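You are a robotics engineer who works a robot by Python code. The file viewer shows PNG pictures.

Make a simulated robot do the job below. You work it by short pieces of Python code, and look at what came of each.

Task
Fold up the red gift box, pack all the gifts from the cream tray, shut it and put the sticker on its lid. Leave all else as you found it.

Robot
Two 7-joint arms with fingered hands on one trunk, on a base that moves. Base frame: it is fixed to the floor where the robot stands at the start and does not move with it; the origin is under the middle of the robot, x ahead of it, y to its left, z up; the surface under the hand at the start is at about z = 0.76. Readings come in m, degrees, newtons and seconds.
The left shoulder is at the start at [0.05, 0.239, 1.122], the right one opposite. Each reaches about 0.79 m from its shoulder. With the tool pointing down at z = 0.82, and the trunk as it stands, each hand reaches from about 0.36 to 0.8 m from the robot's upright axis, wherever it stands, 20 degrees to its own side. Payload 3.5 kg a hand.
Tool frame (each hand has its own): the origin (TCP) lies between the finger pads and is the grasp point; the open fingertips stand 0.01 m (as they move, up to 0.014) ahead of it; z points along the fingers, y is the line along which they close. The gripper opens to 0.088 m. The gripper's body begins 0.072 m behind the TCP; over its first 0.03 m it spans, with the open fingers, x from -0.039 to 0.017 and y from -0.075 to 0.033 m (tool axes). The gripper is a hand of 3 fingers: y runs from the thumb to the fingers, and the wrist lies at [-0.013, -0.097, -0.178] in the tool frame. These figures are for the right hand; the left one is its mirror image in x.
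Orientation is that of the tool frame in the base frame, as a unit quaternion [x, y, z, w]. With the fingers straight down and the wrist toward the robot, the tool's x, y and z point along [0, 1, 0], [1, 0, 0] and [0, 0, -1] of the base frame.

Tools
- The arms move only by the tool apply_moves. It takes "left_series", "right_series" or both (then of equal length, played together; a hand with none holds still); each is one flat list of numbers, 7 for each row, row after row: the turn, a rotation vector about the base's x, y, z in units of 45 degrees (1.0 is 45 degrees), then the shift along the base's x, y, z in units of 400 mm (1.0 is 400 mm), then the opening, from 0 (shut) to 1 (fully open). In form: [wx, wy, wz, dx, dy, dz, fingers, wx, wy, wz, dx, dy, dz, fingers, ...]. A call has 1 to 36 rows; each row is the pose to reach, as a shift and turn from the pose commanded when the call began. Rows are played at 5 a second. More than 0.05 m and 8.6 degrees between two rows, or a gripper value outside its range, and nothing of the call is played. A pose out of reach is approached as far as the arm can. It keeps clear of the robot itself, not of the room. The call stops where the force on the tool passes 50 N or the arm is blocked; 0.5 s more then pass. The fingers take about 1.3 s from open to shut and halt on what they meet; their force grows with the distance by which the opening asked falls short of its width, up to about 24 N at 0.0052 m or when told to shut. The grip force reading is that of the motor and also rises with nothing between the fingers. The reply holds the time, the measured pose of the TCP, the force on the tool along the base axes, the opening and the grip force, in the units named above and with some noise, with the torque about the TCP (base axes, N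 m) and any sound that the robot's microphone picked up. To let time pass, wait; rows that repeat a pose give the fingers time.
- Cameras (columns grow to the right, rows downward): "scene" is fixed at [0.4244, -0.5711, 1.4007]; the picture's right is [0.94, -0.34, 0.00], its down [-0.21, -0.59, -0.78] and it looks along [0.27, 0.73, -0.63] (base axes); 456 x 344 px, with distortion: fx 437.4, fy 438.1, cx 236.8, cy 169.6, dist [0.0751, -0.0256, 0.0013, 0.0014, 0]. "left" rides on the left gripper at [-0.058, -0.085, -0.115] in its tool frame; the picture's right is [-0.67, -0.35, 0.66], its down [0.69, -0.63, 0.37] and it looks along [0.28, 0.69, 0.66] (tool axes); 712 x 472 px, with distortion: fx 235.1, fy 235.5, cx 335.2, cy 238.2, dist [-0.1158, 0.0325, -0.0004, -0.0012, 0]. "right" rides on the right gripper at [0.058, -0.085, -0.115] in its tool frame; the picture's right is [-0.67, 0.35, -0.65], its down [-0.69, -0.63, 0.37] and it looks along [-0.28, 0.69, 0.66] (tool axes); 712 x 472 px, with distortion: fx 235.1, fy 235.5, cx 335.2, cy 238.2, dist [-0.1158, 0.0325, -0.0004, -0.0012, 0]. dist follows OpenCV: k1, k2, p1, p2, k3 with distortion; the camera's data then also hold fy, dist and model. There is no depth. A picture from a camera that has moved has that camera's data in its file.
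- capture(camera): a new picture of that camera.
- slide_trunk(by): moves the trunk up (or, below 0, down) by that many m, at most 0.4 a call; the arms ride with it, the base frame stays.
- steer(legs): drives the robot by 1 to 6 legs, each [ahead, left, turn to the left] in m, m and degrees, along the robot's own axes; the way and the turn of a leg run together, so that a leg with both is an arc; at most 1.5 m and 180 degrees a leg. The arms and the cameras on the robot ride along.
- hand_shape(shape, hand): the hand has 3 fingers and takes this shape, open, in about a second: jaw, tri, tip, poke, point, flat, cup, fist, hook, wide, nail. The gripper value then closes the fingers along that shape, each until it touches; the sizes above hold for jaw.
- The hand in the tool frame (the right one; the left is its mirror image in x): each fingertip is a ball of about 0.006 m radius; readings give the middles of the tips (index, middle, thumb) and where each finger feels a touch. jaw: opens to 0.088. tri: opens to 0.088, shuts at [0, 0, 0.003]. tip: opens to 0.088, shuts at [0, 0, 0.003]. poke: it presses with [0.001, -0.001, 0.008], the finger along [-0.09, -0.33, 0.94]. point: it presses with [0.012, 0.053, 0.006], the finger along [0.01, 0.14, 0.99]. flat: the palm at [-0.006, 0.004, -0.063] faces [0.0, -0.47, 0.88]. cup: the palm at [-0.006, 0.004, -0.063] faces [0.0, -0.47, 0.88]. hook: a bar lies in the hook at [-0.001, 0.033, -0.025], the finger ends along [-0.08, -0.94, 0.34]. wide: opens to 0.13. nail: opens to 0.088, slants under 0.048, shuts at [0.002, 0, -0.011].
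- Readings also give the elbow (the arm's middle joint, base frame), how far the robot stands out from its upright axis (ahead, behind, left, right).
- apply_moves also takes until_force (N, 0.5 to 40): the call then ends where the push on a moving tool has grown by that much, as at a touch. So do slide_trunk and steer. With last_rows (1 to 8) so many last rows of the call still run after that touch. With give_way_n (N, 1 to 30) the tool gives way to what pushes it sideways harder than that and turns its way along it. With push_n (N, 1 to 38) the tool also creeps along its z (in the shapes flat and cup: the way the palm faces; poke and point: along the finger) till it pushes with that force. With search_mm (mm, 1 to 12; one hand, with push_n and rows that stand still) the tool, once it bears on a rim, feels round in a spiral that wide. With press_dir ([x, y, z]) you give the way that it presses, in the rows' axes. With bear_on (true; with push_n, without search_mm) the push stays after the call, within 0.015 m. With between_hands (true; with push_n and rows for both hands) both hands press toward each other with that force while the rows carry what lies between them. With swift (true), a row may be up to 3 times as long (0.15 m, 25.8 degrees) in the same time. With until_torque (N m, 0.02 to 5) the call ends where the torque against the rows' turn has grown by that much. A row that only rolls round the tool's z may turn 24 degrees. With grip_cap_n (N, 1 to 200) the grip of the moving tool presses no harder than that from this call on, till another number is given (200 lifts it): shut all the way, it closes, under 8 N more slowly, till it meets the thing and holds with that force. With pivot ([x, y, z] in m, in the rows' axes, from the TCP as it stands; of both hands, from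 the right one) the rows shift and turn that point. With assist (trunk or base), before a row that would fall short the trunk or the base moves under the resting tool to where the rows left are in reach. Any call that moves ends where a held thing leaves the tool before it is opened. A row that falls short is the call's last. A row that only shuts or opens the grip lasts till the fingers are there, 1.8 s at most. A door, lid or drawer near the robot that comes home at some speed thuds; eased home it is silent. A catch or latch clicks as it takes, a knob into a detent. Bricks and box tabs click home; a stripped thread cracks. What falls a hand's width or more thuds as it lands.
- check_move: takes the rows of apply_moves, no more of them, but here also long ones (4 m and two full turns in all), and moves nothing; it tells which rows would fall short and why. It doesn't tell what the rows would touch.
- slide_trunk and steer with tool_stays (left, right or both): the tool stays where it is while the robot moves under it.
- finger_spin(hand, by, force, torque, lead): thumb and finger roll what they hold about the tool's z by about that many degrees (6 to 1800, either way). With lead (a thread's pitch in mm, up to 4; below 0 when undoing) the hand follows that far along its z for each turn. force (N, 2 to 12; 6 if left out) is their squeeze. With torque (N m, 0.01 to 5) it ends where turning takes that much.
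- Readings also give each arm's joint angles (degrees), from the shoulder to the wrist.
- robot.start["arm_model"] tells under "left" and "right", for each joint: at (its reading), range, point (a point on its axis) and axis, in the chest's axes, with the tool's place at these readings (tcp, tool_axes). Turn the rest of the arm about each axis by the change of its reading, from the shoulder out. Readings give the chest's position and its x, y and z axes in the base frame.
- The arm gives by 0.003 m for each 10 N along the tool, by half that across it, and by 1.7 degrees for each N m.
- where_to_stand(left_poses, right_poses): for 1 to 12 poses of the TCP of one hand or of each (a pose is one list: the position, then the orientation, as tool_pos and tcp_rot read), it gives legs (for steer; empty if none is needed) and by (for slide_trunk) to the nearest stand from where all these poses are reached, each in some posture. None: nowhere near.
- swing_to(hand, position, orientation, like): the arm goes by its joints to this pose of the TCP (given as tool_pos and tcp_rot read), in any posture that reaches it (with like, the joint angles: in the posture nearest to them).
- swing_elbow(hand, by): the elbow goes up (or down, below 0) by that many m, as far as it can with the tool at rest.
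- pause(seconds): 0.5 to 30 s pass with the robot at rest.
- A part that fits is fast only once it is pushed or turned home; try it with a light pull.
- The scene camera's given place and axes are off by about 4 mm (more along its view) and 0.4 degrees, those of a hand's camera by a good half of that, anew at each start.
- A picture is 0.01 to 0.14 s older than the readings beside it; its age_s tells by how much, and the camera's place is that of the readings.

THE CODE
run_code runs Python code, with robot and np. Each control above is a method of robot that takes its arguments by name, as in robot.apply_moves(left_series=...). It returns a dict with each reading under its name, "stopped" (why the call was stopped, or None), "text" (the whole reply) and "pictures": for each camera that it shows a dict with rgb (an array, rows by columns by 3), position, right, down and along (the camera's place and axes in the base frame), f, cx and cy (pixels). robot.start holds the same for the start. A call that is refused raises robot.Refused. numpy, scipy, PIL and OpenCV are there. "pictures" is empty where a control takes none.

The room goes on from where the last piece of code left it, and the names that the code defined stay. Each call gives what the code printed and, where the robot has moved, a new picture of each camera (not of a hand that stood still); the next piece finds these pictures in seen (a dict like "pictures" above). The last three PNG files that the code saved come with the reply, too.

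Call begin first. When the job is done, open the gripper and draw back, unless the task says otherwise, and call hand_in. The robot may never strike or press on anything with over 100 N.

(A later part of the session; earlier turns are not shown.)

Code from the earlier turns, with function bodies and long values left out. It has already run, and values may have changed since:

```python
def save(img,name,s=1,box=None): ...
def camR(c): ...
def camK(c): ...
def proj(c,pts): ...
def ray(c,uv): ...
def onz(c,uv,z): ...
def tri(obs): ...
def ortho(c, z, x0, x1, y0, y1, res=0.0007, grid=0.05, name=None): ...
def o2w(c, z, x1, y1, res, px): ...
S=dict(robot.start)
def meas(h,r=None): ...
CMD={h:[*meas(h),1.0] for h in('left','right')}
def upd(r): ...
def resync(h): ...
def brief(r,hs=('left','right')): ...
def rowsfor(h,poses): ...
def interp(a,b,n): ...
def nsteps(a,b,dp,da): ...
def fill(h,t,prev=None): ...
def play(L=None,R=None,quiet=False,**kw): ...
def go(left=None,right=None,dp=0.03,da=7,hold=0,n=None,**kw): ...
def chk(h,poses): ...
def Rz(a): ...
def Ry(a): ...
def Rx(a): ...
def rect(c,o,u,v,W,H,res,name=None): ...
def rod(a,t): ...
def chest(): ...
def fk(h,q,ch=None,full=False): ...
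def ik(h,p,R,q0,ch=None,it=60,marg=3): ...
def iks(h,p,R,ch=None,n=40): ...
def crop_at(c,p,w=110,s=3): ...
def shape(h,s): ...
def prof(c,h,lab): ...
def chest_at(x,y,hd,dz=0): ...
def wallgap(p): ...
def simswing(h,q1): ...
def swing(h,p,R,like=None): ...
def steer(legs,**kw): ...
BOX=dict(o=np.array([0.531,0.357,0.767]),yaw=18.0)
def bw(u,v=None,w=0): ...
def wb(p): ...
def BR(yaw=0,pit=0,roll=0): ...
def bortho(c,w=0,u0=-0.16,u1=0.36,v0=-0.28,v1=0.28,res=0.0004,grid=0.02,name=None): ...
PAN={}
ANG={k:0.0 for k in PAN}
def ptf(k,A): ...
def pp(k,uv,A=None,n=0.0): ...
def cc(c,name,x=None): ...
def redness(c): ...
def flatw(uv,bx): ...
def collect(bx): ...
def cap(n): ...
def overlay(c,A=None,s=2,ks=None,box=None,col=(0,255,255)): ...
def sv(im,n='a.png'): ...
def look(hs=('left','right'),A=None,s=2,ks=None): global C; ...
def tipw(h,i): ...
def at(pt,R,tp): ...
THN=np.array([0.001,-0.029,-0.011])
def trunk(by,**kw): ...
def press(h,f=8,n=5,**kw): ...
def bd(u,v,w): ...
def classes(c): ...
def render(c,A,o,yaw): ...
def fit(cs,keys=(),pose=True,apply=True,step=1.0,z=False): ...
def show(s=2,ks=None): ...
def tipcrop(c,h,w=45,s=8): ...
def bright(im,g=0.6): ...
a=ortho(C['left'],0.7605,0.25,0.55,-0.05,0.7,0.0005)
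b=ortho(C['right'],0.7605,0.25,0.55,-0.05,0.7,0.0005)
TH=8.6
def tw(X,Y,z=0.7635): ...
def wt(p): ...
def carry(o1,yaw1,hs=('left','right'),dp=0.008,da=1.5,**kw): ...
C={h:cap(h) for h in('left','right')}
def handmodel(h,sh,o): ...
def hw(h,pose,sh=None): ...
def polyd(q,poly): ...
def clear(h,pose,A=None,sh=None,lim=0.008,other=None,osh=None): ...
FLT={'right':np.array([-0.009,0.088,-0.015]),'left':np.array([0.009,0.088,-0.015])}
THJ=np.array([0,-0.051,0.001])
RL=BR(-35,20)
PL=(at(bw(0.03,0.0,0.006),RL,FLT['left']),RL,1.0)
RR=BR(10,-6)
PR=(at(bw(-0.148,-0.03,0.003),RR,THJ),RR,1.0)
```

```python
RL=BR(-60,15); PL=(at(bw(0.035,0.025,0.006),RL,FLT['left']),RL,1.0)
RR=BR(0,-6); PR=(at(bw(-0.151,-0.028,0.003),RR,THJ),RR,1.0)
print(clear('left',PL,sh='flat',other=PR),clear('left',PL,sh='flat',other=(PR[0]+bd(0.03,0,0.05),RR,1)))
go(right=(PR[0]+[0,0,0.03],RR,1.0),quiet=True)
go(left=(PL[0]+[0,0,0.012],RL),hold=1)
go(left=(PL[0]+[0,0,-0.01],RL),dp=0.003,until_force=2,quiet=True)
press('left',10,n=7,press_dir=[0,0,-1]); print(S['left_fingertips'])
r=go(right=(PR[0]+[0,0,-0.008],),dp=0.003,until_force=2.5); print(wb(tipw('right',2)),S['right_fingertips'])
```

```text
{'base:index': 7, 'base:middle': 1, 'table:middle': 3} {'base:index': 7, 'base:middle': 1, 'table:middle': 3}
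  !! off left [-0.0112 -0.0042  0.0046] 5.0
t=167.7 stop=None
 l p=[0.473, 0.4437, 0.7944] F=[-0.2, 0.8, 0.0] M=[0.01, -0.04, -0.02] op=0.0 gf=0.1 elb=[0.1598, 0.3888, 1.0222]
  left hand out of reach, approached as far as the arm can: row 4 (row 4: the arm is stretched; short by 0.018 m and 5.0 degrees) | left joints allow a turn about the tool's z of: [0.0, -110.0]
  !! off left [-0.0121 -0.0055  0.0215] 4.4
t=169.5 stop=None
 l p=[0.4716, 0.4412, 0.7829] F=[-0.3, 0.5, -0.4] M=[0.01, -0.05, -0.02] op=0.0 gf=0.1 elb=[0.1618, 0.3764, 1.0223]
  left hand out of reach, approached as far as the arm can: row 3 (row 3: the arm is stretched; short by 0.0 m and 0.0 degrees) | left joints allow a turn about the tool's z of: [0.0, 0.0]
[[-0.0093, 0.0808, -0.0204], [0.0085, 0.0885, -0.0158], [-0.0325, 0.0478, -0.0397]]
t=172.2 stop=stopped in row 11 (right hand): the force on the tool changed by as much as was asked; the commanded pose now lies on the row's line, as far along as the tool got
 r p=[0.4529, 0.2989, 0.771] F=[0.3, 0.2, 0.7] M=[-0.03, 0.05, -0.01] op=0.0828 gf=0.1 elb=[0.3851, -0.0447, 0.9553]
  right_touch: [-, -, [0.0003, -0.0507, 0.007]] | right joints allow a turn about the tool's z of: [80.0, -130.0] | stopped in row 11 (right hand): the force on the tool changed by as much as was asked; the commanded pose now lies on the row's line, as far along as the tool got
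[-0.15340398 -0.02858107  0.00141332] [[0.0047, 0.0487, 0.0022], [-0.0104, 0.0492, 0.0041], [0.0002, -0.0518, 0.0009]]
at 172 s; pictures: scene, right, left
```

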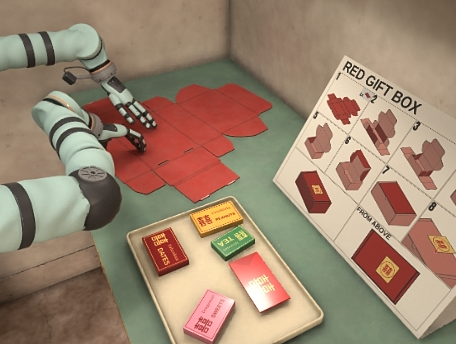

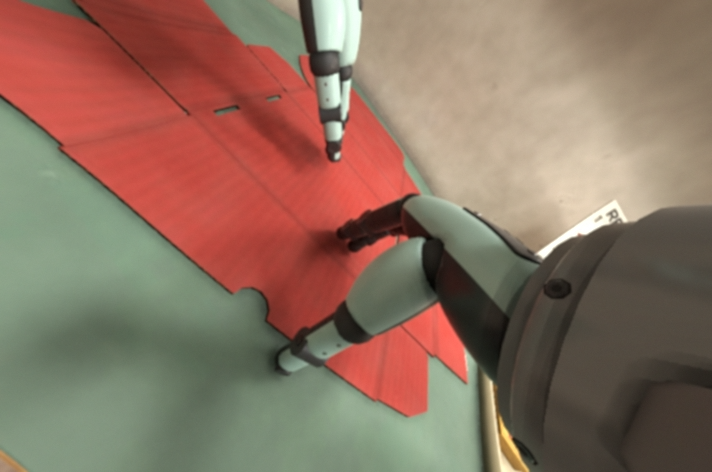

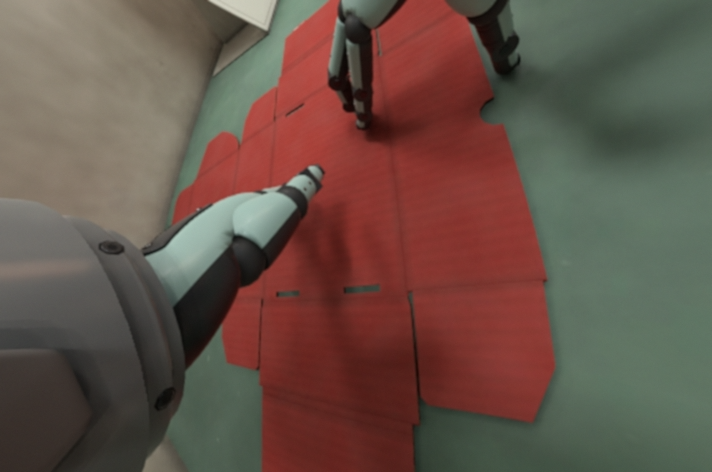

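```python
go(left=(CMD['left'][0]+[-0.04,-0.04,0.05],),right=(CMD['right'][0]+[0,0,0.04],),quiet=True)
steer([[0.113,-0.055,0]],tool_stays='both')
C={h:cap(h) for h in('left','right')}; fit(list(C.values()))
RL=BR(-60,15); PL=(at(bw(0.035,0.025,0.006),RL,FLT['left']),RL,1.0)
RR=BR(5,-6); PR=(at(bw(-0.151,-0.028,0.0015),RR,THJ),RR,1.0)
go(left=(PL[0]+[0,0,0.012],RL),right=(PR[0]+[0,0,0.02],RR),hold=1)
go(left=(PL[0]+[0,0,-0.01],RL),dp=0.003,until_force=2,quiet=True)
press('left',10,n=7,press_dir=[0,0,-1]); print(S['left_fingertips'],S['left_joint angles'],S['right_joint angles'])
```

```text
t=177.4 stop=None
 l p=[0.4243, 0.3994, 0.8298] F=[0.3, 0.7, -0.7] M=[0.0, 0.03, 0.0] op=0.0 gf=0.2 elb=[0.1179, 0.552, 1.0501]
 r p=[0.4521, 0.3009, 0.8103] F=[0.4, 0.2, 0.5] M=[0.02, 0.03, -0.02] op=0.0876 gf=0.0 elb=[0.4995, -0.0036, 0.9616]
[0.0298, 0.0037, 30.1] gap 0.09767573479999996
fit [0.535  0.3648 0.7635] 22.04 {} gain 988
t=179.4 stop=None
 l p=[0.4837, 0.4479, 0.7912] F=[0.5, -0.8, 0.3] M=[0.01, -0.01, -0.02] op=0.0 gf=0.0 elb=[0.1676, 0.5238, 1.023]
 r p=[0.45, 0.3053, 0.7923] F=[-0.3, 0.4, 0.5] M=[0.03, 0.01, -0.04] op=0.0876 gf=0.1 elb=[0.4943, -0.0115, 0.9481]
  left joints allow a turn about the tool's z of: [50.0, -160.0] | right joints allow a turn about the tool's z of: [20.0, -230.0]
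t=181.5 stop=stopped in row 8 (left hand): the force on the tool changed by as much as was asked; the commanded pose now lies on the row's line, as far along as the tool got
 l p=[0.4854, 0.4488, 0.7757] F=[-0.1, 0.5, 1.8] M=[-0.11, -0.16, 0.0] op=0.0 gf=0.1 elb=[0.1671, 0.5217, 1.0102]
  left_touch: [-, [0.009, 0.0897, -0.0108], -] | left joints allow a turn about the tool's z of: [50.0, -160.0] | stopped in row 8 (left hand): the force on the tool changed by as much as was asked; the commanded pose now lies on the row's line, as far along as the tool got
t=183.4 stop=None
 l p=[0.4848, 0.4486, 0.7688] F=[0.1, 0.2, 5.8] M=[-0.32, -0.43, 0.03] op=0.0 gf=0.0 elb=[0.1662, 0.5243, 1.0103]
  left_touch: [[-0.0091, 0.0801, -0.0148], [0.0096, 0.0921, -0.0173], -] | left joints allow a turn about the tool's z of: [50.0, -160.0]
[[-0.0098, 0.0804, -0.0191], [0.0089, 0.0911, -0.0202], [-0.0325, 0.0478, -0.0397]] [84.0, 49.5, -69.3, 74.8, 114.0, -73.5, -7.9] [82.4, 24.0, -70.5, 105.6, 69.3, -122.6, 135.8]
at 183 s; pictures: scene, right, left
```

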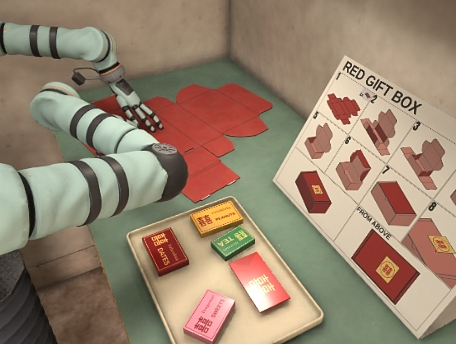

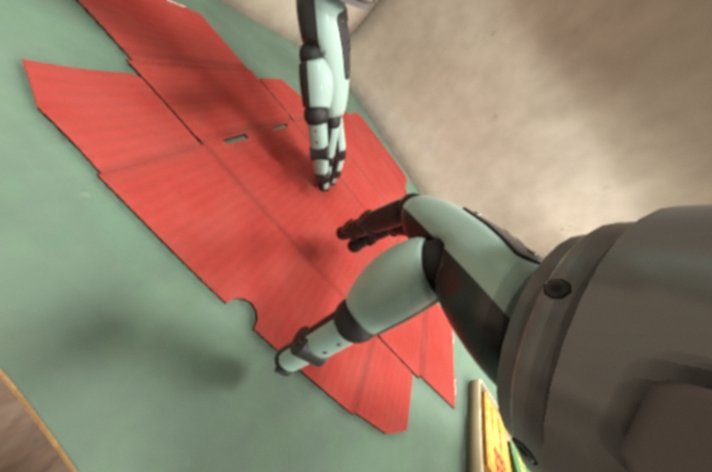

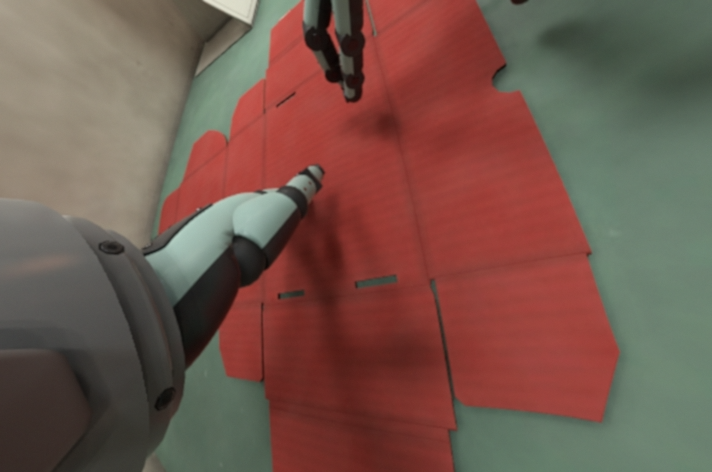

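```python
r=go(right=(PR[0]+[0,0,-0.006],),dp=0.003,until_force=2.5,quiet=True); print(wb(tipw('right',2)))
r=go(right=(CMD['right'][0]+bd(0.012,0,0.0003),),dp=0.001,until_force=4); brief(r,['left'])
p0=CMD['right'][0].copy(); print(wb(tipw('right',2)))
ps=[]
for a in np.arange(1,31,1.5):
    rr=0.072-0.002*min(a/6,1)-0.003*a/30
    ps.append((p0+bd(0.072-rr*np.cos(np.radians(a)),0,rr*np.sin(np.radians(a))),RR,1.0))
for i in range(0,20,5):
    r=play(R=ps[i:i+5])
    if 'right_touch' not in r['text']: break
C={h:cap(h) for h in('left','right')}
ANG['F']=15; fit(list(C.values()),['F']); sv(np.hstack([overlay(C[h],s=1.3) for h in C]))
```

```text
t=185.8 stop=stopped in row 9 (right hand): the force on the tool changed by as much as was asked; the commanded pose now lies on the row's line, as far along as the tool got
 r p=[0.4488, 0.3039, 0.7721] F=[-0.5, -0.3, 0.8] M=[-0.01, 0.08, 0.02] op=0.0815 gf=0.1 elb=[0.4917, -0.013, 0.9402]
  left_touch: [-, [0.0085, 0.0895, -0.0141], -] | right_touch: [-, -, [0.0002, -0.0513, 0.0054]] | right joints allow a turn about the tool's z of: [30.0, -320.0] | stopped in row 9 (right hand): the force on the tool changed by as much as was asked; the commanded pose now lies on the row's line, as far along as the tool got
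[-0.15400671 -0.02853627  0.00238122]
t=188.4 stop=stopped in row 10 (right hand): the force on the tool changed by as much as was asked; the commanded pose now lies on the row's line, as far along as the tool got
 r p=[0.457, 0.3052, 0.7718] F=[-1.5, 0.8, 1.7] M=[-0.01, 0.09, -0.02] op=0.0794 gf=0.0 elb=[0.4916, -0.014, 0.9382]
  left_touch: [-, [0.009, 0.0905, -0.013], -] | right_touch: [-, -, [0.0006, -0.0463, 0.0042]] | right joints allow a turn about the tool's z of: [30.0, -240.0] | stopped in row 10 (right hand): the force on the tool changed by as much as was asked; the commanded pose now lies on the row's line, as far along as the tool got
t=188.4 stop=stopped in row 10 (right hand): the force on the tool changed by as much as was asked; the commanded pose now lies on the row's line, as far along as the tool got
 l p=[0.4855, 0.4468, 0.7708] F=[2.3, -1.5, 10.9] M=[-0.54, -0.88, 0.01] op=0.0 gf=0.1 elb=[0.1675, 0.5221, 1.0065]
  left_touch: [-, [0.009, 0.0905, -0.013], -] | right_touch: [-, -, [0.0006, -0.0463, 0.0042]] | right joints allow a turn about the tool's z of: [30.0, -240.0] | stopped in row 10 (right hand): the force on the tool changed by as much as was asked; the commanded pose now lies on the row's line, as far along as the tool got
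[-0.14335619 -0.02987057  0.00124529]
t=190.7 stop=None
 r p=[0.4584, 0.3069, 0.7806] F=[-0.4, 0.3, -0.6] M=[0.0, 0.0, 0.01] op=0.0857 gf=0.1 elb=[0.4947, -0.0118, 0.9435]
  left_touch: [-, [0.0089, 0.0897, -0.0129], -] | right joints allow a turn about the tool's z of: [30.0, -220.0]
fit [0.5365 0.3644 0.7635] 21.9 {'F': 0.7} gain 20802
at 191 s; pictures: scene, right, a.png
```

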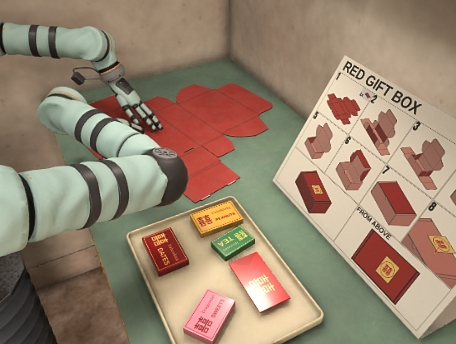

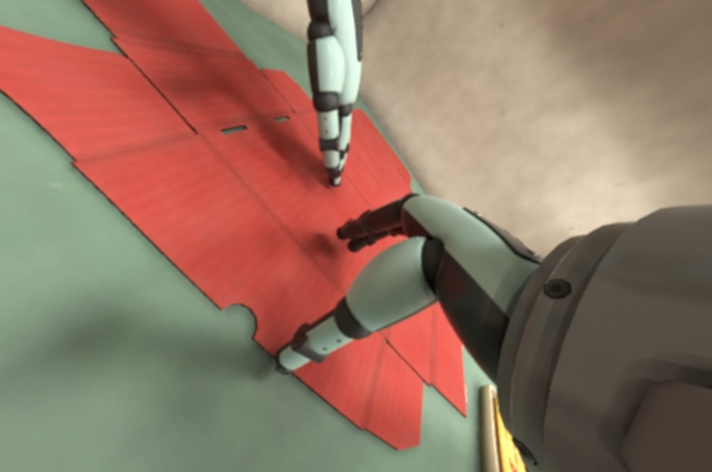

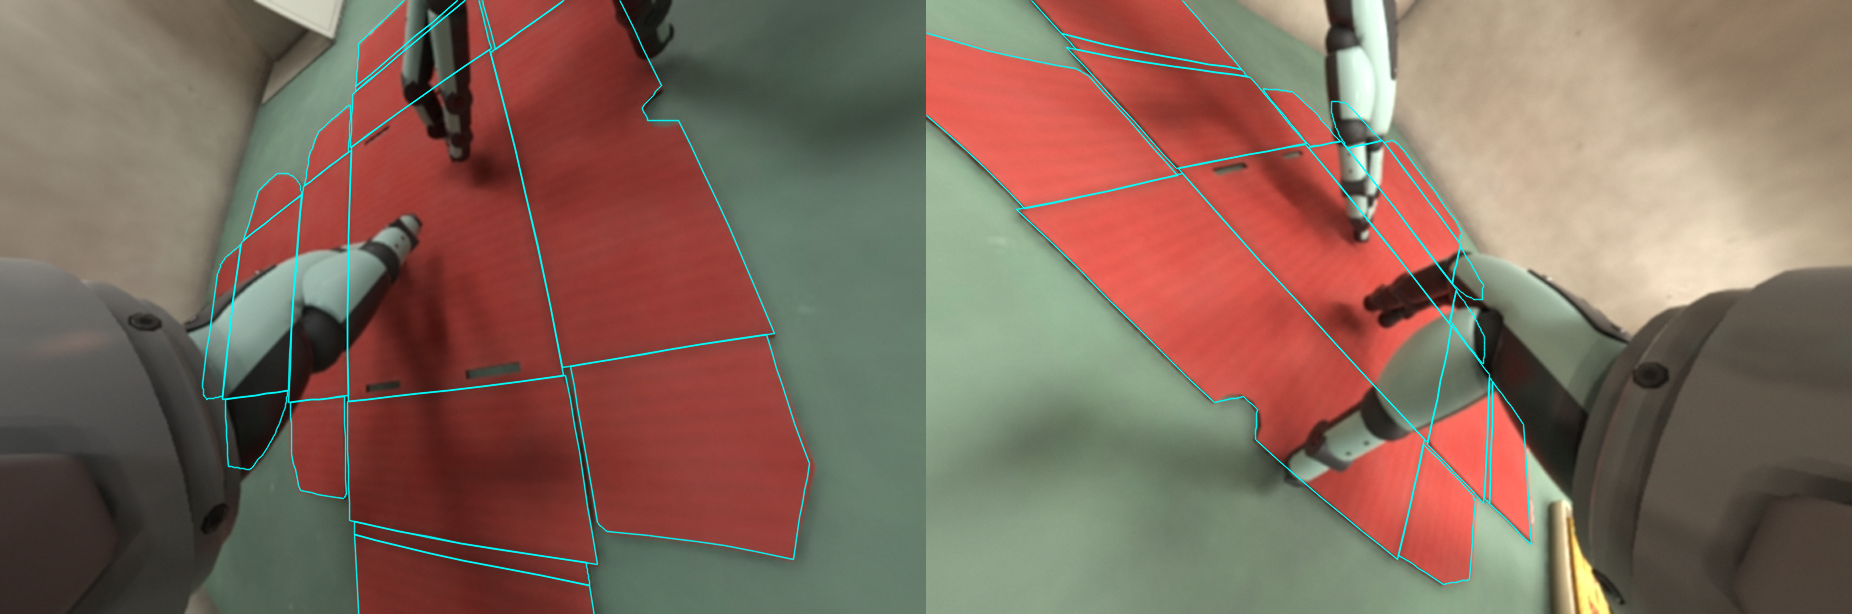

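```python
ANG['F']=0
resync('left')
go(left=(CMD['left'][0]+[0,0,0.04],),right=(bw(-0.08,-0.1,0.06),BR(30,15)),quiet=True)
shape('right','flat')
RL=BR(-25,15); RR=BR(35,15)
PL=(at(bw(0.03,0.075,0.006),RL,FLT['left']),RL,1.0); PR=(at(bw(0.03,-0.075,0.006),RR,FLT['right']),RR,1.0)
print(clear('left',PL,other=PR))
go(left=(PL[0]+[0,0,0.012],RL),right=(PR[0]+[0,0,0.012],RR),quiet=True)
go(left=(PL[0]+[0,0,-0.003],RL),right=(PR[0]+[0,0,-0.003],RR),dp=0.005,hold=2)
carry(tw(0.545,0.279),16,push_n=5,press_dir=[0,0,-1])
C={h:cap(h) for h in('left','right')}; fit(list(C.values())); print(wt(BOX['o'])); sv(np.hstack([overlay(C[h],s=1.3) for h in C]))
```

```text
{'base:index': 7, 'base:middle': 1, 'table:middle': 3}
t=197.2 stop=None
 l p=[0.4483, 0.4428, 0.772] F=[-3.7, -1.0, 9.0] M=[0.04, -0.78, 0.03] op=0.0 gf=0.1 elb=[0.1331, 0.5447, 1.0313]
 r p=[0.5352, 0.2375, 0.7756] F=[0.5, -0.2, 0.5] M=[0.06, -0.06, 0.03] op=0.0003 gf=0.0 elb=[0.5264, -0.0987, 0.9562]
  left_touch: [-, [0.0092, 0.0914, -0.0143], -] | right_touch: [-, [-0.0095, 0.0895, -0.0114], -] | left joints allow a turn about the tool's z of: [90.0, -130.0] | right joints allow a turn about the tool's z of: [110.0, -110.0]
t=198.8 stop=None
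 l p=[0.4159, 0.4436, 0.7737] F=[1.8, 0.7, 5.2] M=[0.0, -0.5, 0.06] op=0.0 gf=0.1 elb=[0.1064, 0.5545, 1.0368]
 r p=[0.4842, 0.2332, 0.7719] F=[0.8, 0.0, 4.9] M=[0.34, -0.36, -0.07] op=0.0003 gf=0.1 elb=[0.5235, -0.0957, 0.9532]
  left_touch: [-, [0.0093, 0.0909, -0.0138], -] | right_touch: [-, [-0.0087, 0.09, -0.0132], -] | left joints allow a turn about the tool's z of: [90.0, -130.0] | right joints allow a turn about the tool's z of: [100.0, -130.0]
fit [0.527  0.3644 0.7635] 22.42 {} gain 73183
[0.57553206 0.28150514 0.7635    ]
at 199 s; pictures: scene, right, left, a.png
```

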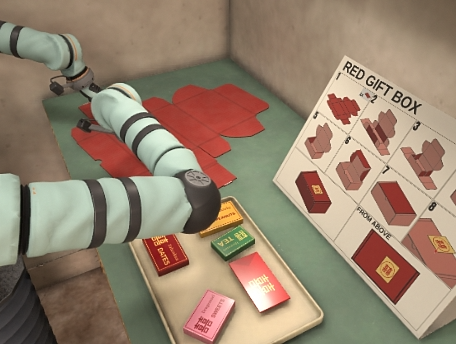

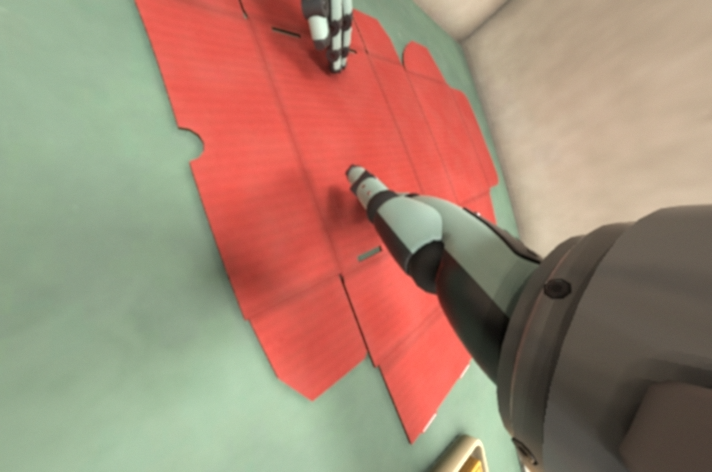

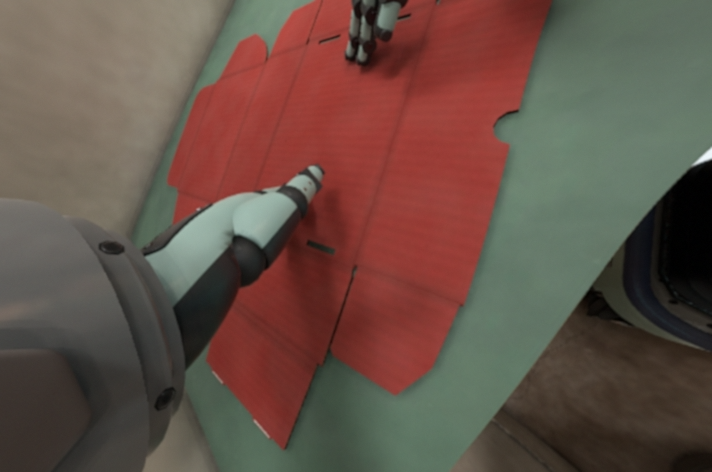

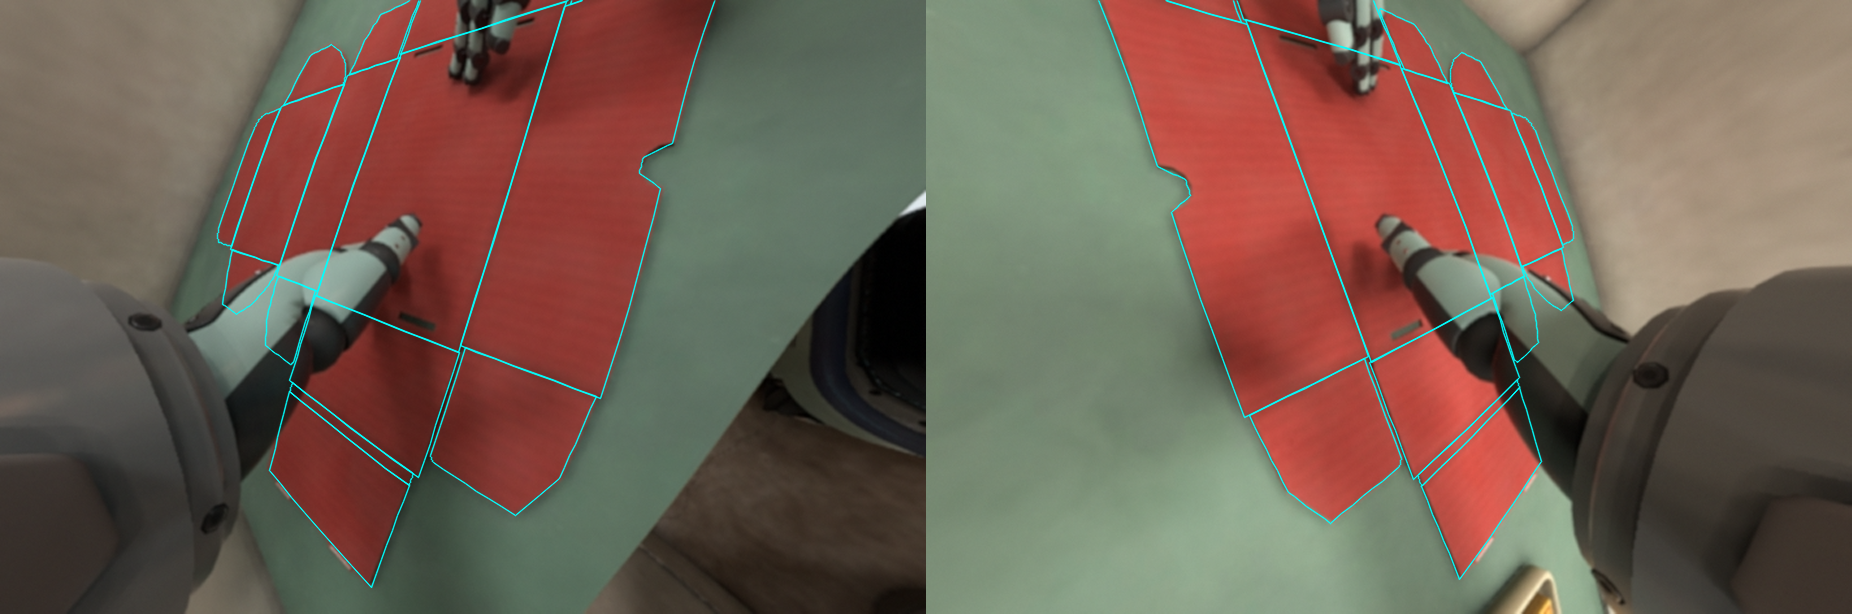

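```python
go(left=(CMD['left'][0]+[0,0,0.04],),right=(CMD['right'][0]+[0,0,0.04],),quiet=True)
shape('right','point'); shape('left','point')
PT={'right':np.array([0.011,0.052,0.0]),'left':np.array([-0.011,0.052,0.0])}
RL=BR(-8,0); RR=BR(15,0)
pl=bw(0.149,0.142,0.003); pr=bw(0.077,-0.212,0.003)
go(left=(at(pl+[0,0,0.02],RL,PT['left']),RL),right=(at(pr+[0,0,0.02],RR,PT['right']),RR),hold=2)
for h in PT: PT[h]=np.array(S[h+'_fingertips'][0])
print(PT,wallgap(S['left_elbow']))
go(left=(at(pl,RL,PT['left']),RL),right=(at(pr,RR,PT['right']),RR),dp=0.004,hold=2)
print(wb(tipw('left',0)),wb(tipw('right',0)))
C={h:cap(h) for h in('left','right')}; sv(np.hstack([crop_at(C[h],tipw(h,0),80,4) for h in C]))
```

```text
t=204.0 stop=None
 l p=[0.5561, 0.5533, 0.7845] F=[-0.4, 0.2, -0.2] M=[0.0, 0.0, -0.03] op=0.0 gf=0.1 elb=[0.175, 0.515, 1.0131]
 r p=[0.6415, 0.1557, 0.7838] F=[0.5, 0.4, 0.0] M=[0.03, -0.01, -0.02] op=0.0 gf=0.1 elb=[0.5222, -0.1967, 0.963]
  left joints allow a turn about the tool's z of: [40.0, -80.0] | right joints allow a turn about the tool's z of: [70.0, -140.0]
{'right': array([0.0114, 0.0517, 0.001 ]), 'left': array([-0.0116,  0.0503,  0.0021])} 0.1418121
t=205.9 stop=None
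 l p=[0.5588, 0.5532, 0.7634] F=[-0.3, -0.6, 1.0] M=[0.0, -0.03, 0.01] op=0.0809 gf=0.0 elb=[0.1774, 0.5129, 0.9967]
 r p=[0.6424, 0.1553, 0.7667] F=[-0.9, -0.1, 0.7] M=[-0.01, 0.01, 0.0] op=0.0 gf=0.1 elb=[0.522, -0.2005, 0.9516]
  left_touch: [[-0.0129, 0.0535, 0.0041], -, -] | left joints allow a turn about the tool's z of: [40.0, -80.0] | right joints allow a turn about the tool's z of: [70.0, -130.0]
[ 0.15225079  0.14319628 -0.00017231] [ 0.07383983 -0.21274842  0.00145692]
at 206 s; pictures: scene, right, left, a.png
```

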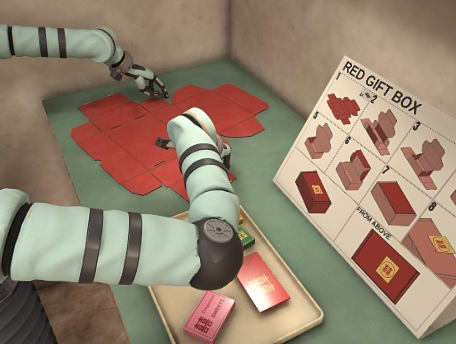

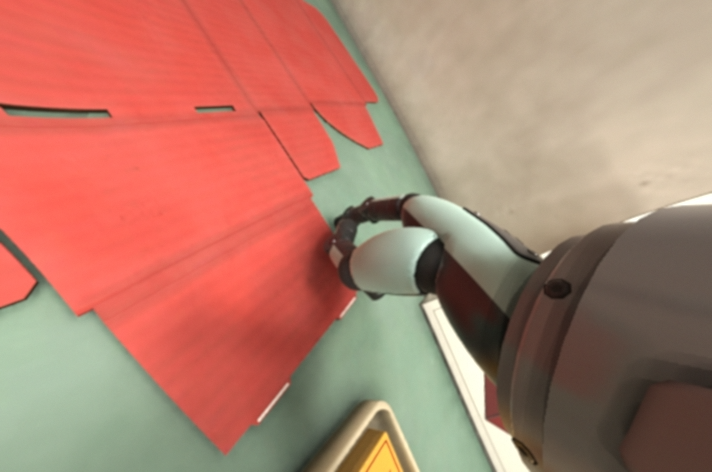

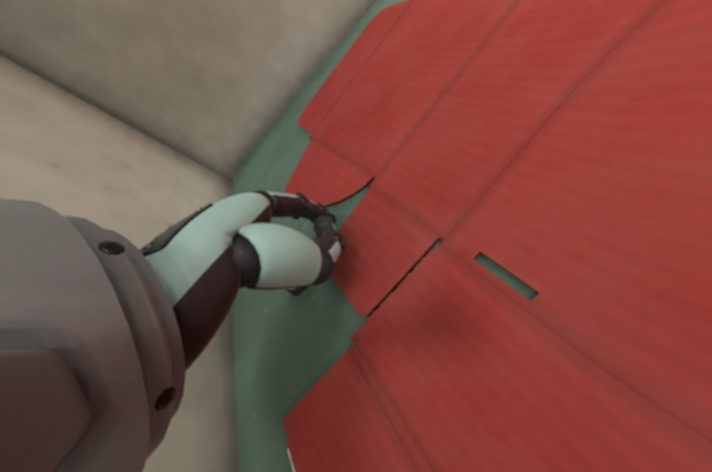

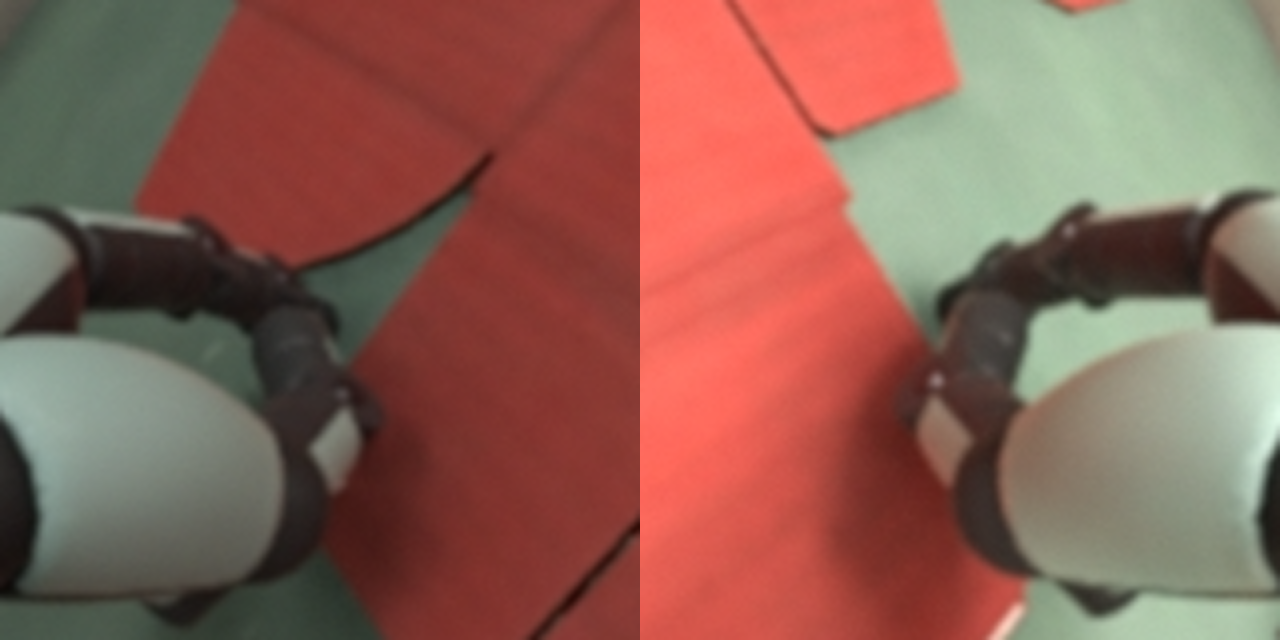

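```python
resync('left');resync('right')
go(left=(CMD['left'][0]+bd(-0.009,0,0.0015),),right=(CMD['right'][0]+bd(-0.003,0,0),),dp=0.003,quiet=True)
carry(tw(0.50,0.288),13,dp=0.006,da=1.0)
C={h:cap(h) for h in('left','right')}; fit(list(C.values())); print(wt(BOX['o']),wb(tipw('left',0)),wb(tipw('right',0)),wallgap(S['left_elbow'])); sv(np.hstack([overlay(C[h],s=1.3) for h in C]))
```

```text
t=210.1 stop=None
 l p=[0.5038, 0.5374, 0.7665] F=[0.3, -0.1, 0.5] M=[0.02, -0.02, 0.05] op=0.0806 gf=0.0 elb=[0.1261, 0.5425, 1.0076]
 r p=[0.5269, 0.1341, 0.7675] F=[0.6, -0.6, 0.0] M=[0.03, -0.02, -0.05] op=0.0 gf=0.1 elb=[0.5107, -0.2045, 0.9331]
  right_touch: [[0.013, 0.0496, 0.0039], -, -] | left joints allow a turn about the tool's z of: [60.0, -120.0] | right joints allow a turn about the tool's z of: [30.0, -310.0]
fit [0.4562 0.3559 0.7635] 12.63 {} gain 5343
[0.50430558 0.2836968  0.7635    ] [0.13685194 0.14876011 0.00183389] [ 0.06863265 -0.2060481   0.00367774] 0.10816289320000005
at 210 s; pictures: scene, right, left, a.png
```

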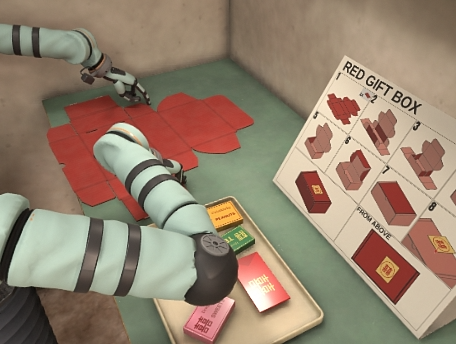

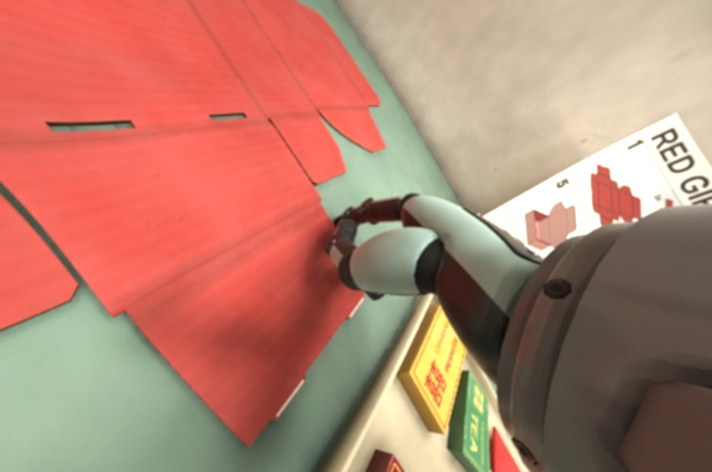

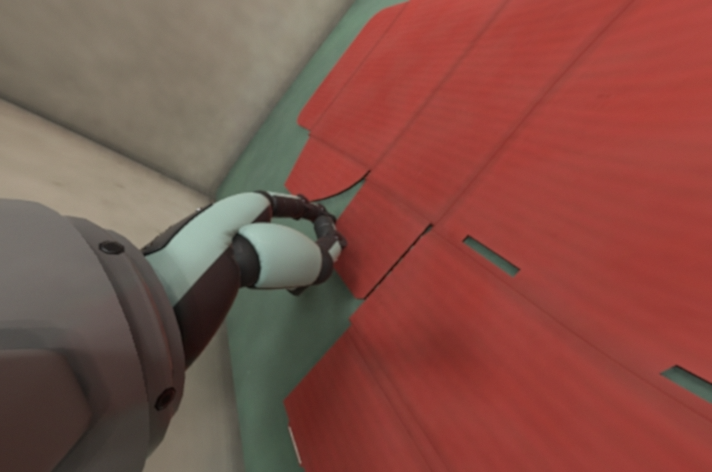

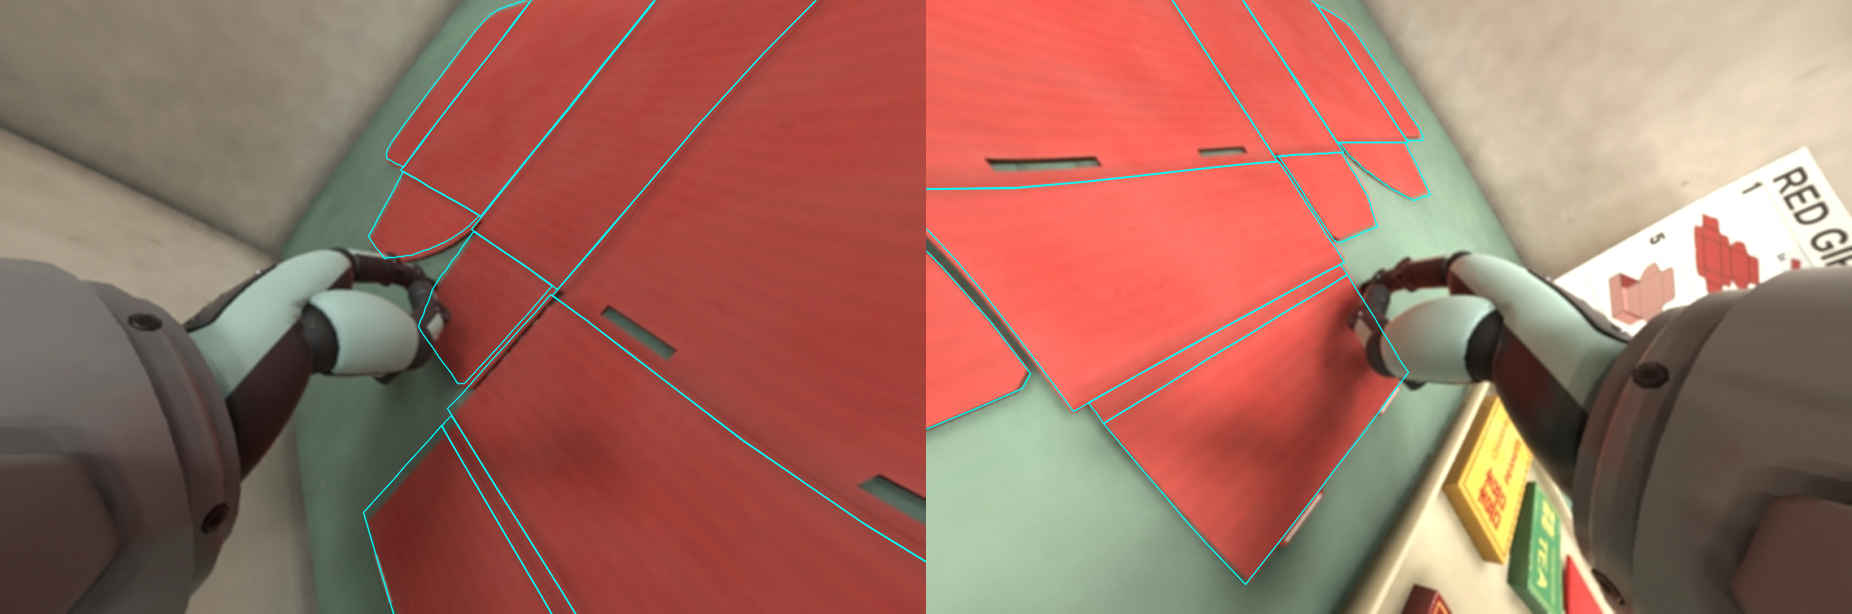

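```python
carry(tw(0.418,0.284),8.6,dp=0.006,da=1.0)
go(left=(CMD['left'][0]+bd(0.003,0,0.02),),right=(CMD['right'][0]+bd(0.003,0,0.02),),dp=0.01,quiet=True)
go(left=(CMD['left'][0]+bd(0.04,-0.03,0.09),BR(-15,10)),right=(CMD['right'][0]+bd(0.09,0.05,0.09),BR(35,10)),quiet=True)
shape('right','jaw'); shape('left','jaw')
steer([[-0.105,0.04,-3]])
C={h:cap(h) for h in('left','right')}; fit(list(C.values())); print(wt(BOX['o'])); sv(np.hstack([overlay(C[h],s=1.3) for h in C]))
```

```text
t=213.7 stop=None
 l p=[0.4307, 0.522, 0.7673] F=[0.4, 0.1, -0.8] M=[0.03, 0.0, -0.01] op=0.0 gf=0.3 elb=[0.0564, 0.5681, 1.0251]
 r p=[0.4265, 0.1182, 0.7664] F=[0.8, -0.7, 0.4] M=[-0.01, 0.0, -0.04] op=0.0 gf=0.1 elb=[0.5029, -0.1713, 0.9036]
  right_touch: [[0.0136, 0.0484, 0.0027], -, -] | left joints allow a turn about the tool's z of: [110.0, -100.0] | right joints allow a turn about the tool's z of: [0.0, -340.0]
t=220.0 stop=None
 l p=[0.3949, 0.4578, 0.8765] F=[0.0, -0.8, -0.7] M=[-0.02, -0.02, 0.01] op=0.0879 gf=0.0 elb=[0.0481, 0.5262, 1.0746]
 r p=[0.4091, 0.1398, 0.8746] F=[1.3, -0.4, -0.2] M=[0.02, 0.0, 0.01] op=0.0825 gf=0.1 elb=[0.4137, -0.1783, 0.9645]
[-0.0834, -0.0032, 27.1] gap 0.11411285720000006
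fit [0.37   0.3388 0.7635] 9.05 {} gain 2794
[0.41651699 0.27961757 0.7635    ]
at 220 s; pictures: scene, right, left, a.png
```

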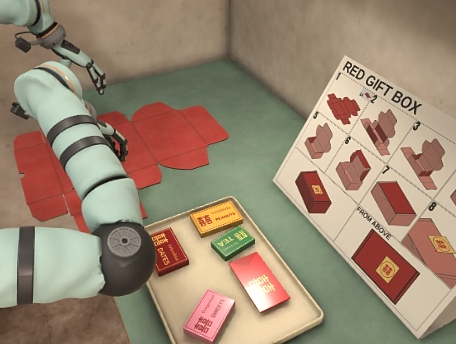

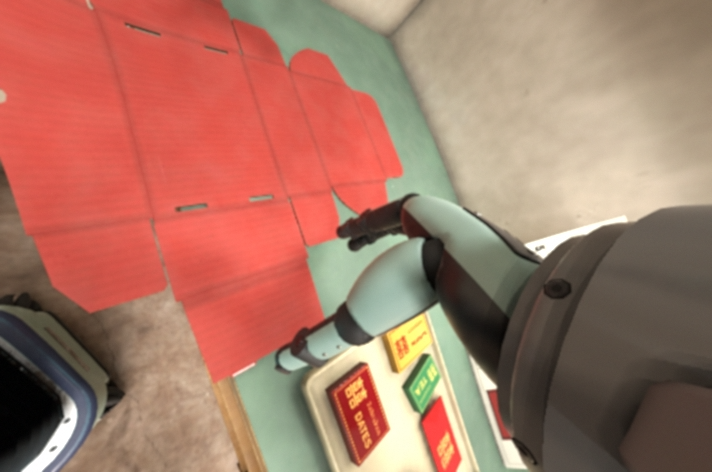

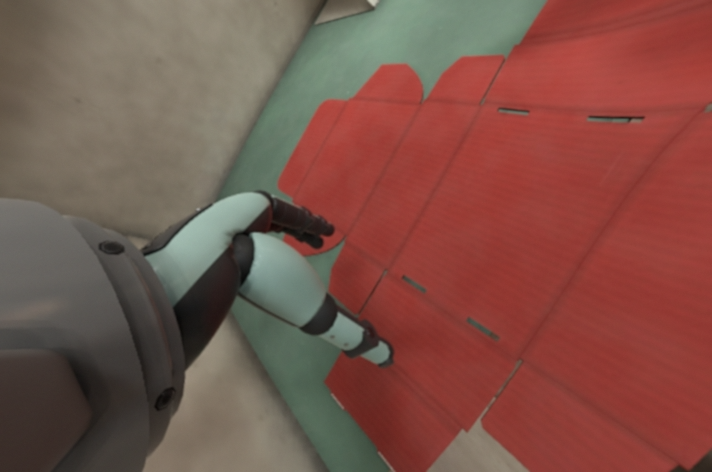

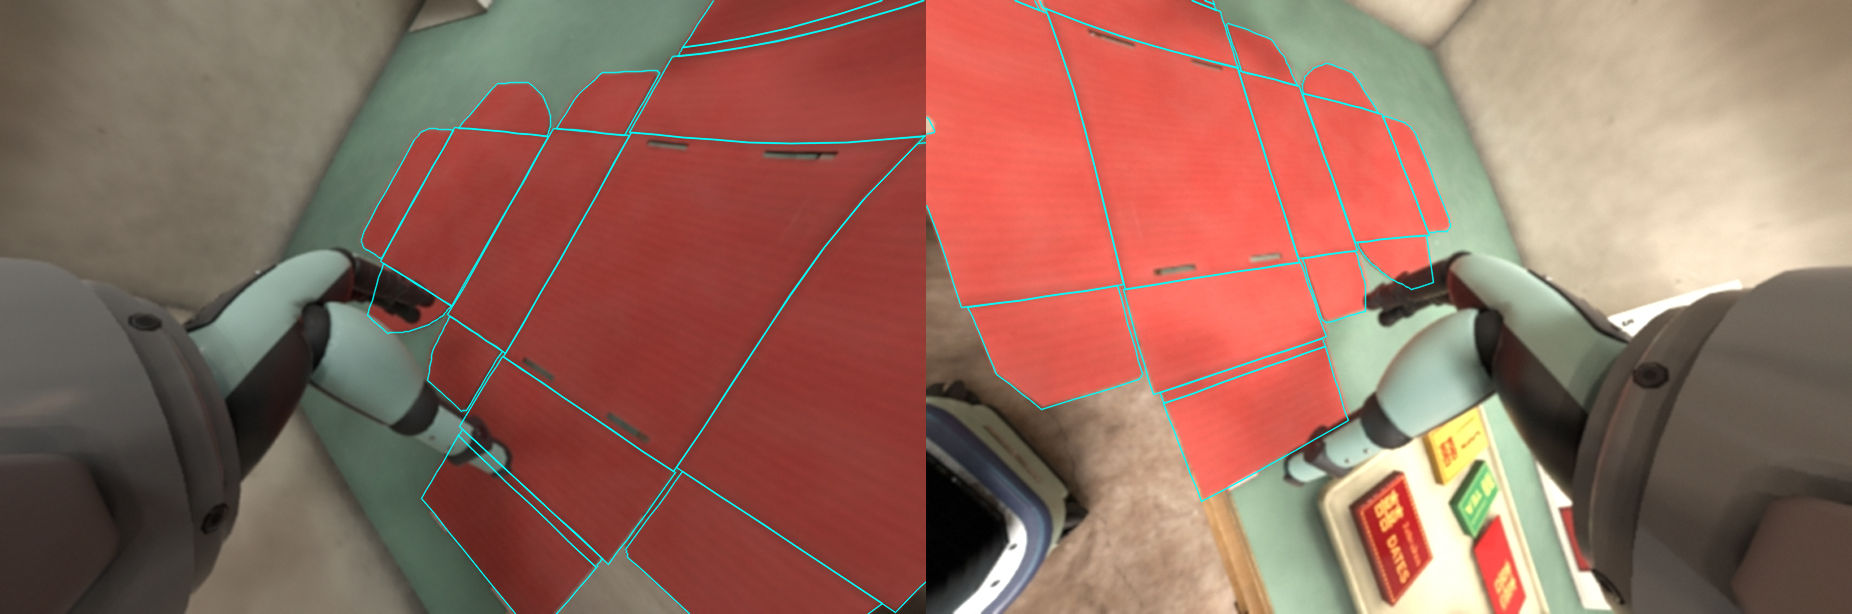

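```python
def wallgap(p): return 0.63-wt(p)[1]
steer([[-0.008,-0.028,0]])
C={h:cap(h) for h in('left','right')}; fit(list(C.values()))
def settle(h,pose=None):
    pose=pose or tuple(CMD[h]); r=robot.pause(seconds=0.5); upd(r); p,Q=meas(h); CMD[h][0]=p; CMD[h][1]=Q
    return go(**{h:pose},quiet=True,hold=1)
def hold(h,u,v,yaw,o=0.4,f=10,hi=0.03,pit=0):
    R=BR(yaw,pit); go(**{h:(bw(u,v,hi+0.01),R,o)},quiet=True); settle(h)
    go(**{h:(bw(u,v,0.012),R,o)},dp=0.015,quiet=True); return press(h,f,n=5,press_dir=[0,0,-1])
hold('left',0.02,0.06,-60)
shape('right','nail')
RN=BR(15,-20)
def Fpose(a,r,v=-0.04,R=None):
    A=dict(ANG,F=a); R=R or RN
    return (at(bw(pp('F',(-69-r,v*1000),A,-9.5)),R,THN),R,0.5)
for a,r in((0,66),(30,63),(60,58),(90,58),(120,58)): print(a,clear('right',Fpose(a,r),dict(ANG,F=a),other=tuple(CMD['left'])))
p=Fpose(-4,66)
chk('right',[(p[0]+bd(-0.02,0,0.05),RN),(p[0]+bd(-0.02,0,0),RN),p,Fpose(60,58),Fpose(120,58)]);
```

```text
t=221.3 stop=None
 l p=[0.3998, 0.427, 0.8778] F=[0.0, 0.1, -0.5] M=[-0.02, 0.03, -0.02] op=0.0879 gf=0.0 elb=[0.0531, 0.4991, 1.0756]
 r p=[0.4139, 0.1085, 0.8741] F=[-0.1, 0.1, 0.7] M=[-0.01, -0.04, 0.01] op=0.0825 gf=0.1 elb=[0.4195, -0.208, 0.9668]
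[-0.074, -0.034, 27.1] gap 0.1444520169563004
fit [0.3704 0.3395 0.7635] 9.06 {} gain 130
t=226.1 stop=None
 l p=[0.3813, 0.4027, 0.7732] F=[-1.5, 0.7, 10.7] M=[0.13, 0.12, 0.0] op=0.0357 gf=0.1 elb=[0.0427, 0.491, 0.9798]
  left_touch: [[-0.0077, 0.025, 0.0094], [0.007, 0.0218, 0.0096], [-0.0032, -0.0286, 0.0103]] | left joints allow a turn about the tool's z of: [60.0, -140.0]
0 {'F:thumb': 0, 'F:index': 4, 'table:thumb': -14, 'table:index': 7}
30 {'F:thumb': 0}
60 {'F:thumb': 1}
90 {'F:thumb': 1}
120 {'F:thumb': 2}
every row is in reach
right fingertips at the last pose, as now bent (base frame): [[0.401, 0.325, 0.834], [0.348, 0.292, 0.854], [0.316, 0.286, 0.801]]
at 227 s; pictures: scene, right, left
```

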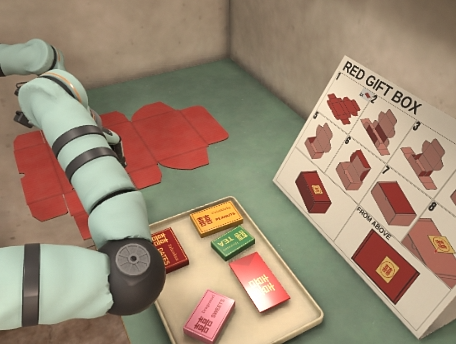

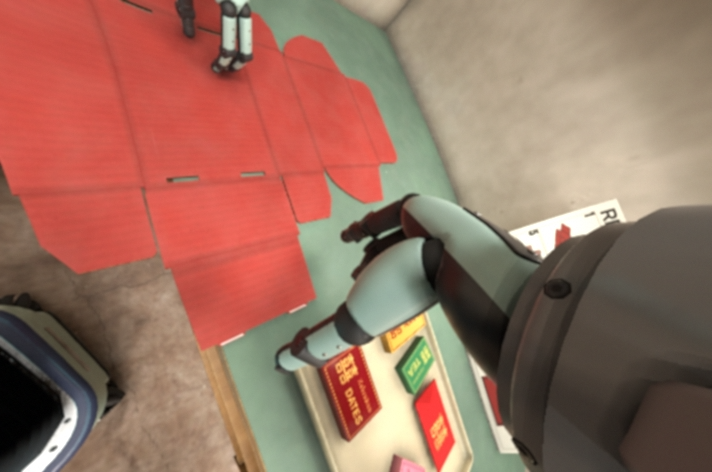

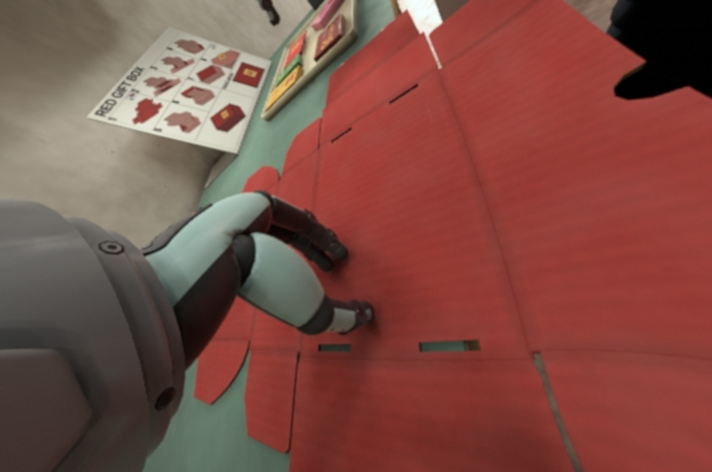

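```python
RN=BR(15,-26)
def mf(h,t=1.0):
    r=robot.pause(seconds=t); upd(r); return Rz(-BOX['yaw']).apply(r[h+'_wrist_force']).round(2)
p=Fpose(-3,66)
go(right=(p[0]+bd(-0.022,0,0.07),RN,0.5),quiet=True); settle('right')
go(right=(p[0]+bd(-0.022,0,0),),dp=0.015,quiet=True)
go(right=p,dp=0.006,hold=1); print(wb(tipw('right',2)),mf('right'))
def rr(a): return np.interp(a,[0,30,60],[66,63,58])
a0=-3
for a1 in(10,25,45,70):
    play(R=[Fpose(a,rr(a)) for a in np.linspace(a0,a1,int((a1-a0)/4)+2)[1:]],quiet=True); a0=a1
    print(a1,mf('right'),wb(tipw('right',2)).round(4),[l for l in S['text'].split('\n') if 'right_touch' in l])
C={h:cap(h) for h in('left','right')}; ANG['F']=70; fit(list(C.values()),['F']); sv(np.hstack([overlay(C[h],s=1.3) for h in C]))
play(R=[Fpose(a,rr(a)) for a in np.linspace(70,20,11)[1:]]); print(mf('right'))
C={h:cap(h) for h in('left','right')}; ANG['F']=45; fit(list(C.values()),['F']); sv(np.hstack([overlay(C[h],s=1.3) for h in C]),'b.png')
```

```text
t=233.9 stop=None
 r p=[0.2721, 0.2883, 0.7525] F=[0.0, 0.9, 0.7] M=[-0.01, 0.0, -0.01] op=0.0439 gf=0.0 elb=[0.296, -0.0236, 0.8637]
  left_touch: [[-0.0078, 0.0253, 0.0093], -, [-0.0032, -0.0284, 0.0087]] | right joints allow a turn about the tool's z of: [30.0, -110.0]
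[-0.13526547 -0.04258396 -0.01244757] [ 0.04 -0.41 -0.7 ]
10 [-0.64 -0.2  -2.8 ] [-0.1345 -0.0428  0.0019] ['right_touch: [-, -, [0.0007, -0.026, -0.0152]]']
25 [-1.02 -0.04 -2.7 ] [-0.1317 -0.0447  0.0205] ['right_touch: [-, -, [0.0006, -0.0253, -0.0155]]']
45 [-2.18 -0.97 -2.2 ] [-0.1216 -0.0423  0.0361] ['right_touch: [-, -, [-0.0011, -0.0244, -0.0143]]']
70 [-2.12 -1.89 -2.6 ] [-0.0991 -0.0425  0.0506] ['right_touch: [-, -, [0.0008, -0.0238, -0.0115]]']
fit [0.3727 0.342  0.7635] 12.06 {'F': 60.4} gain 19104
t=247.2 stop=None
 r p=[0.2798, 0.2855, 0.7812] F=[0.6, -0.2, -0.4] M=[0.0, 0.02, -0.01] op=0.0442 gf=0.1 elb=[0.302, -0.0262, 0.8669]
  left_touch: [[-0.0076, 0.0221, 0.0106], [0.007, 0.0217, 0.01], [-0.0042, -0.025, 0.0092]] | right joints allow a turn about the tool's z of: [30.0, -110.0]
[-0.53 -0.09  0.  ]
fit [0.378  0.3431 0.7635] 12.79 {'F': 30.6} gain 3413
at 248 s; pictures: scene, right, a.png, b.png
```

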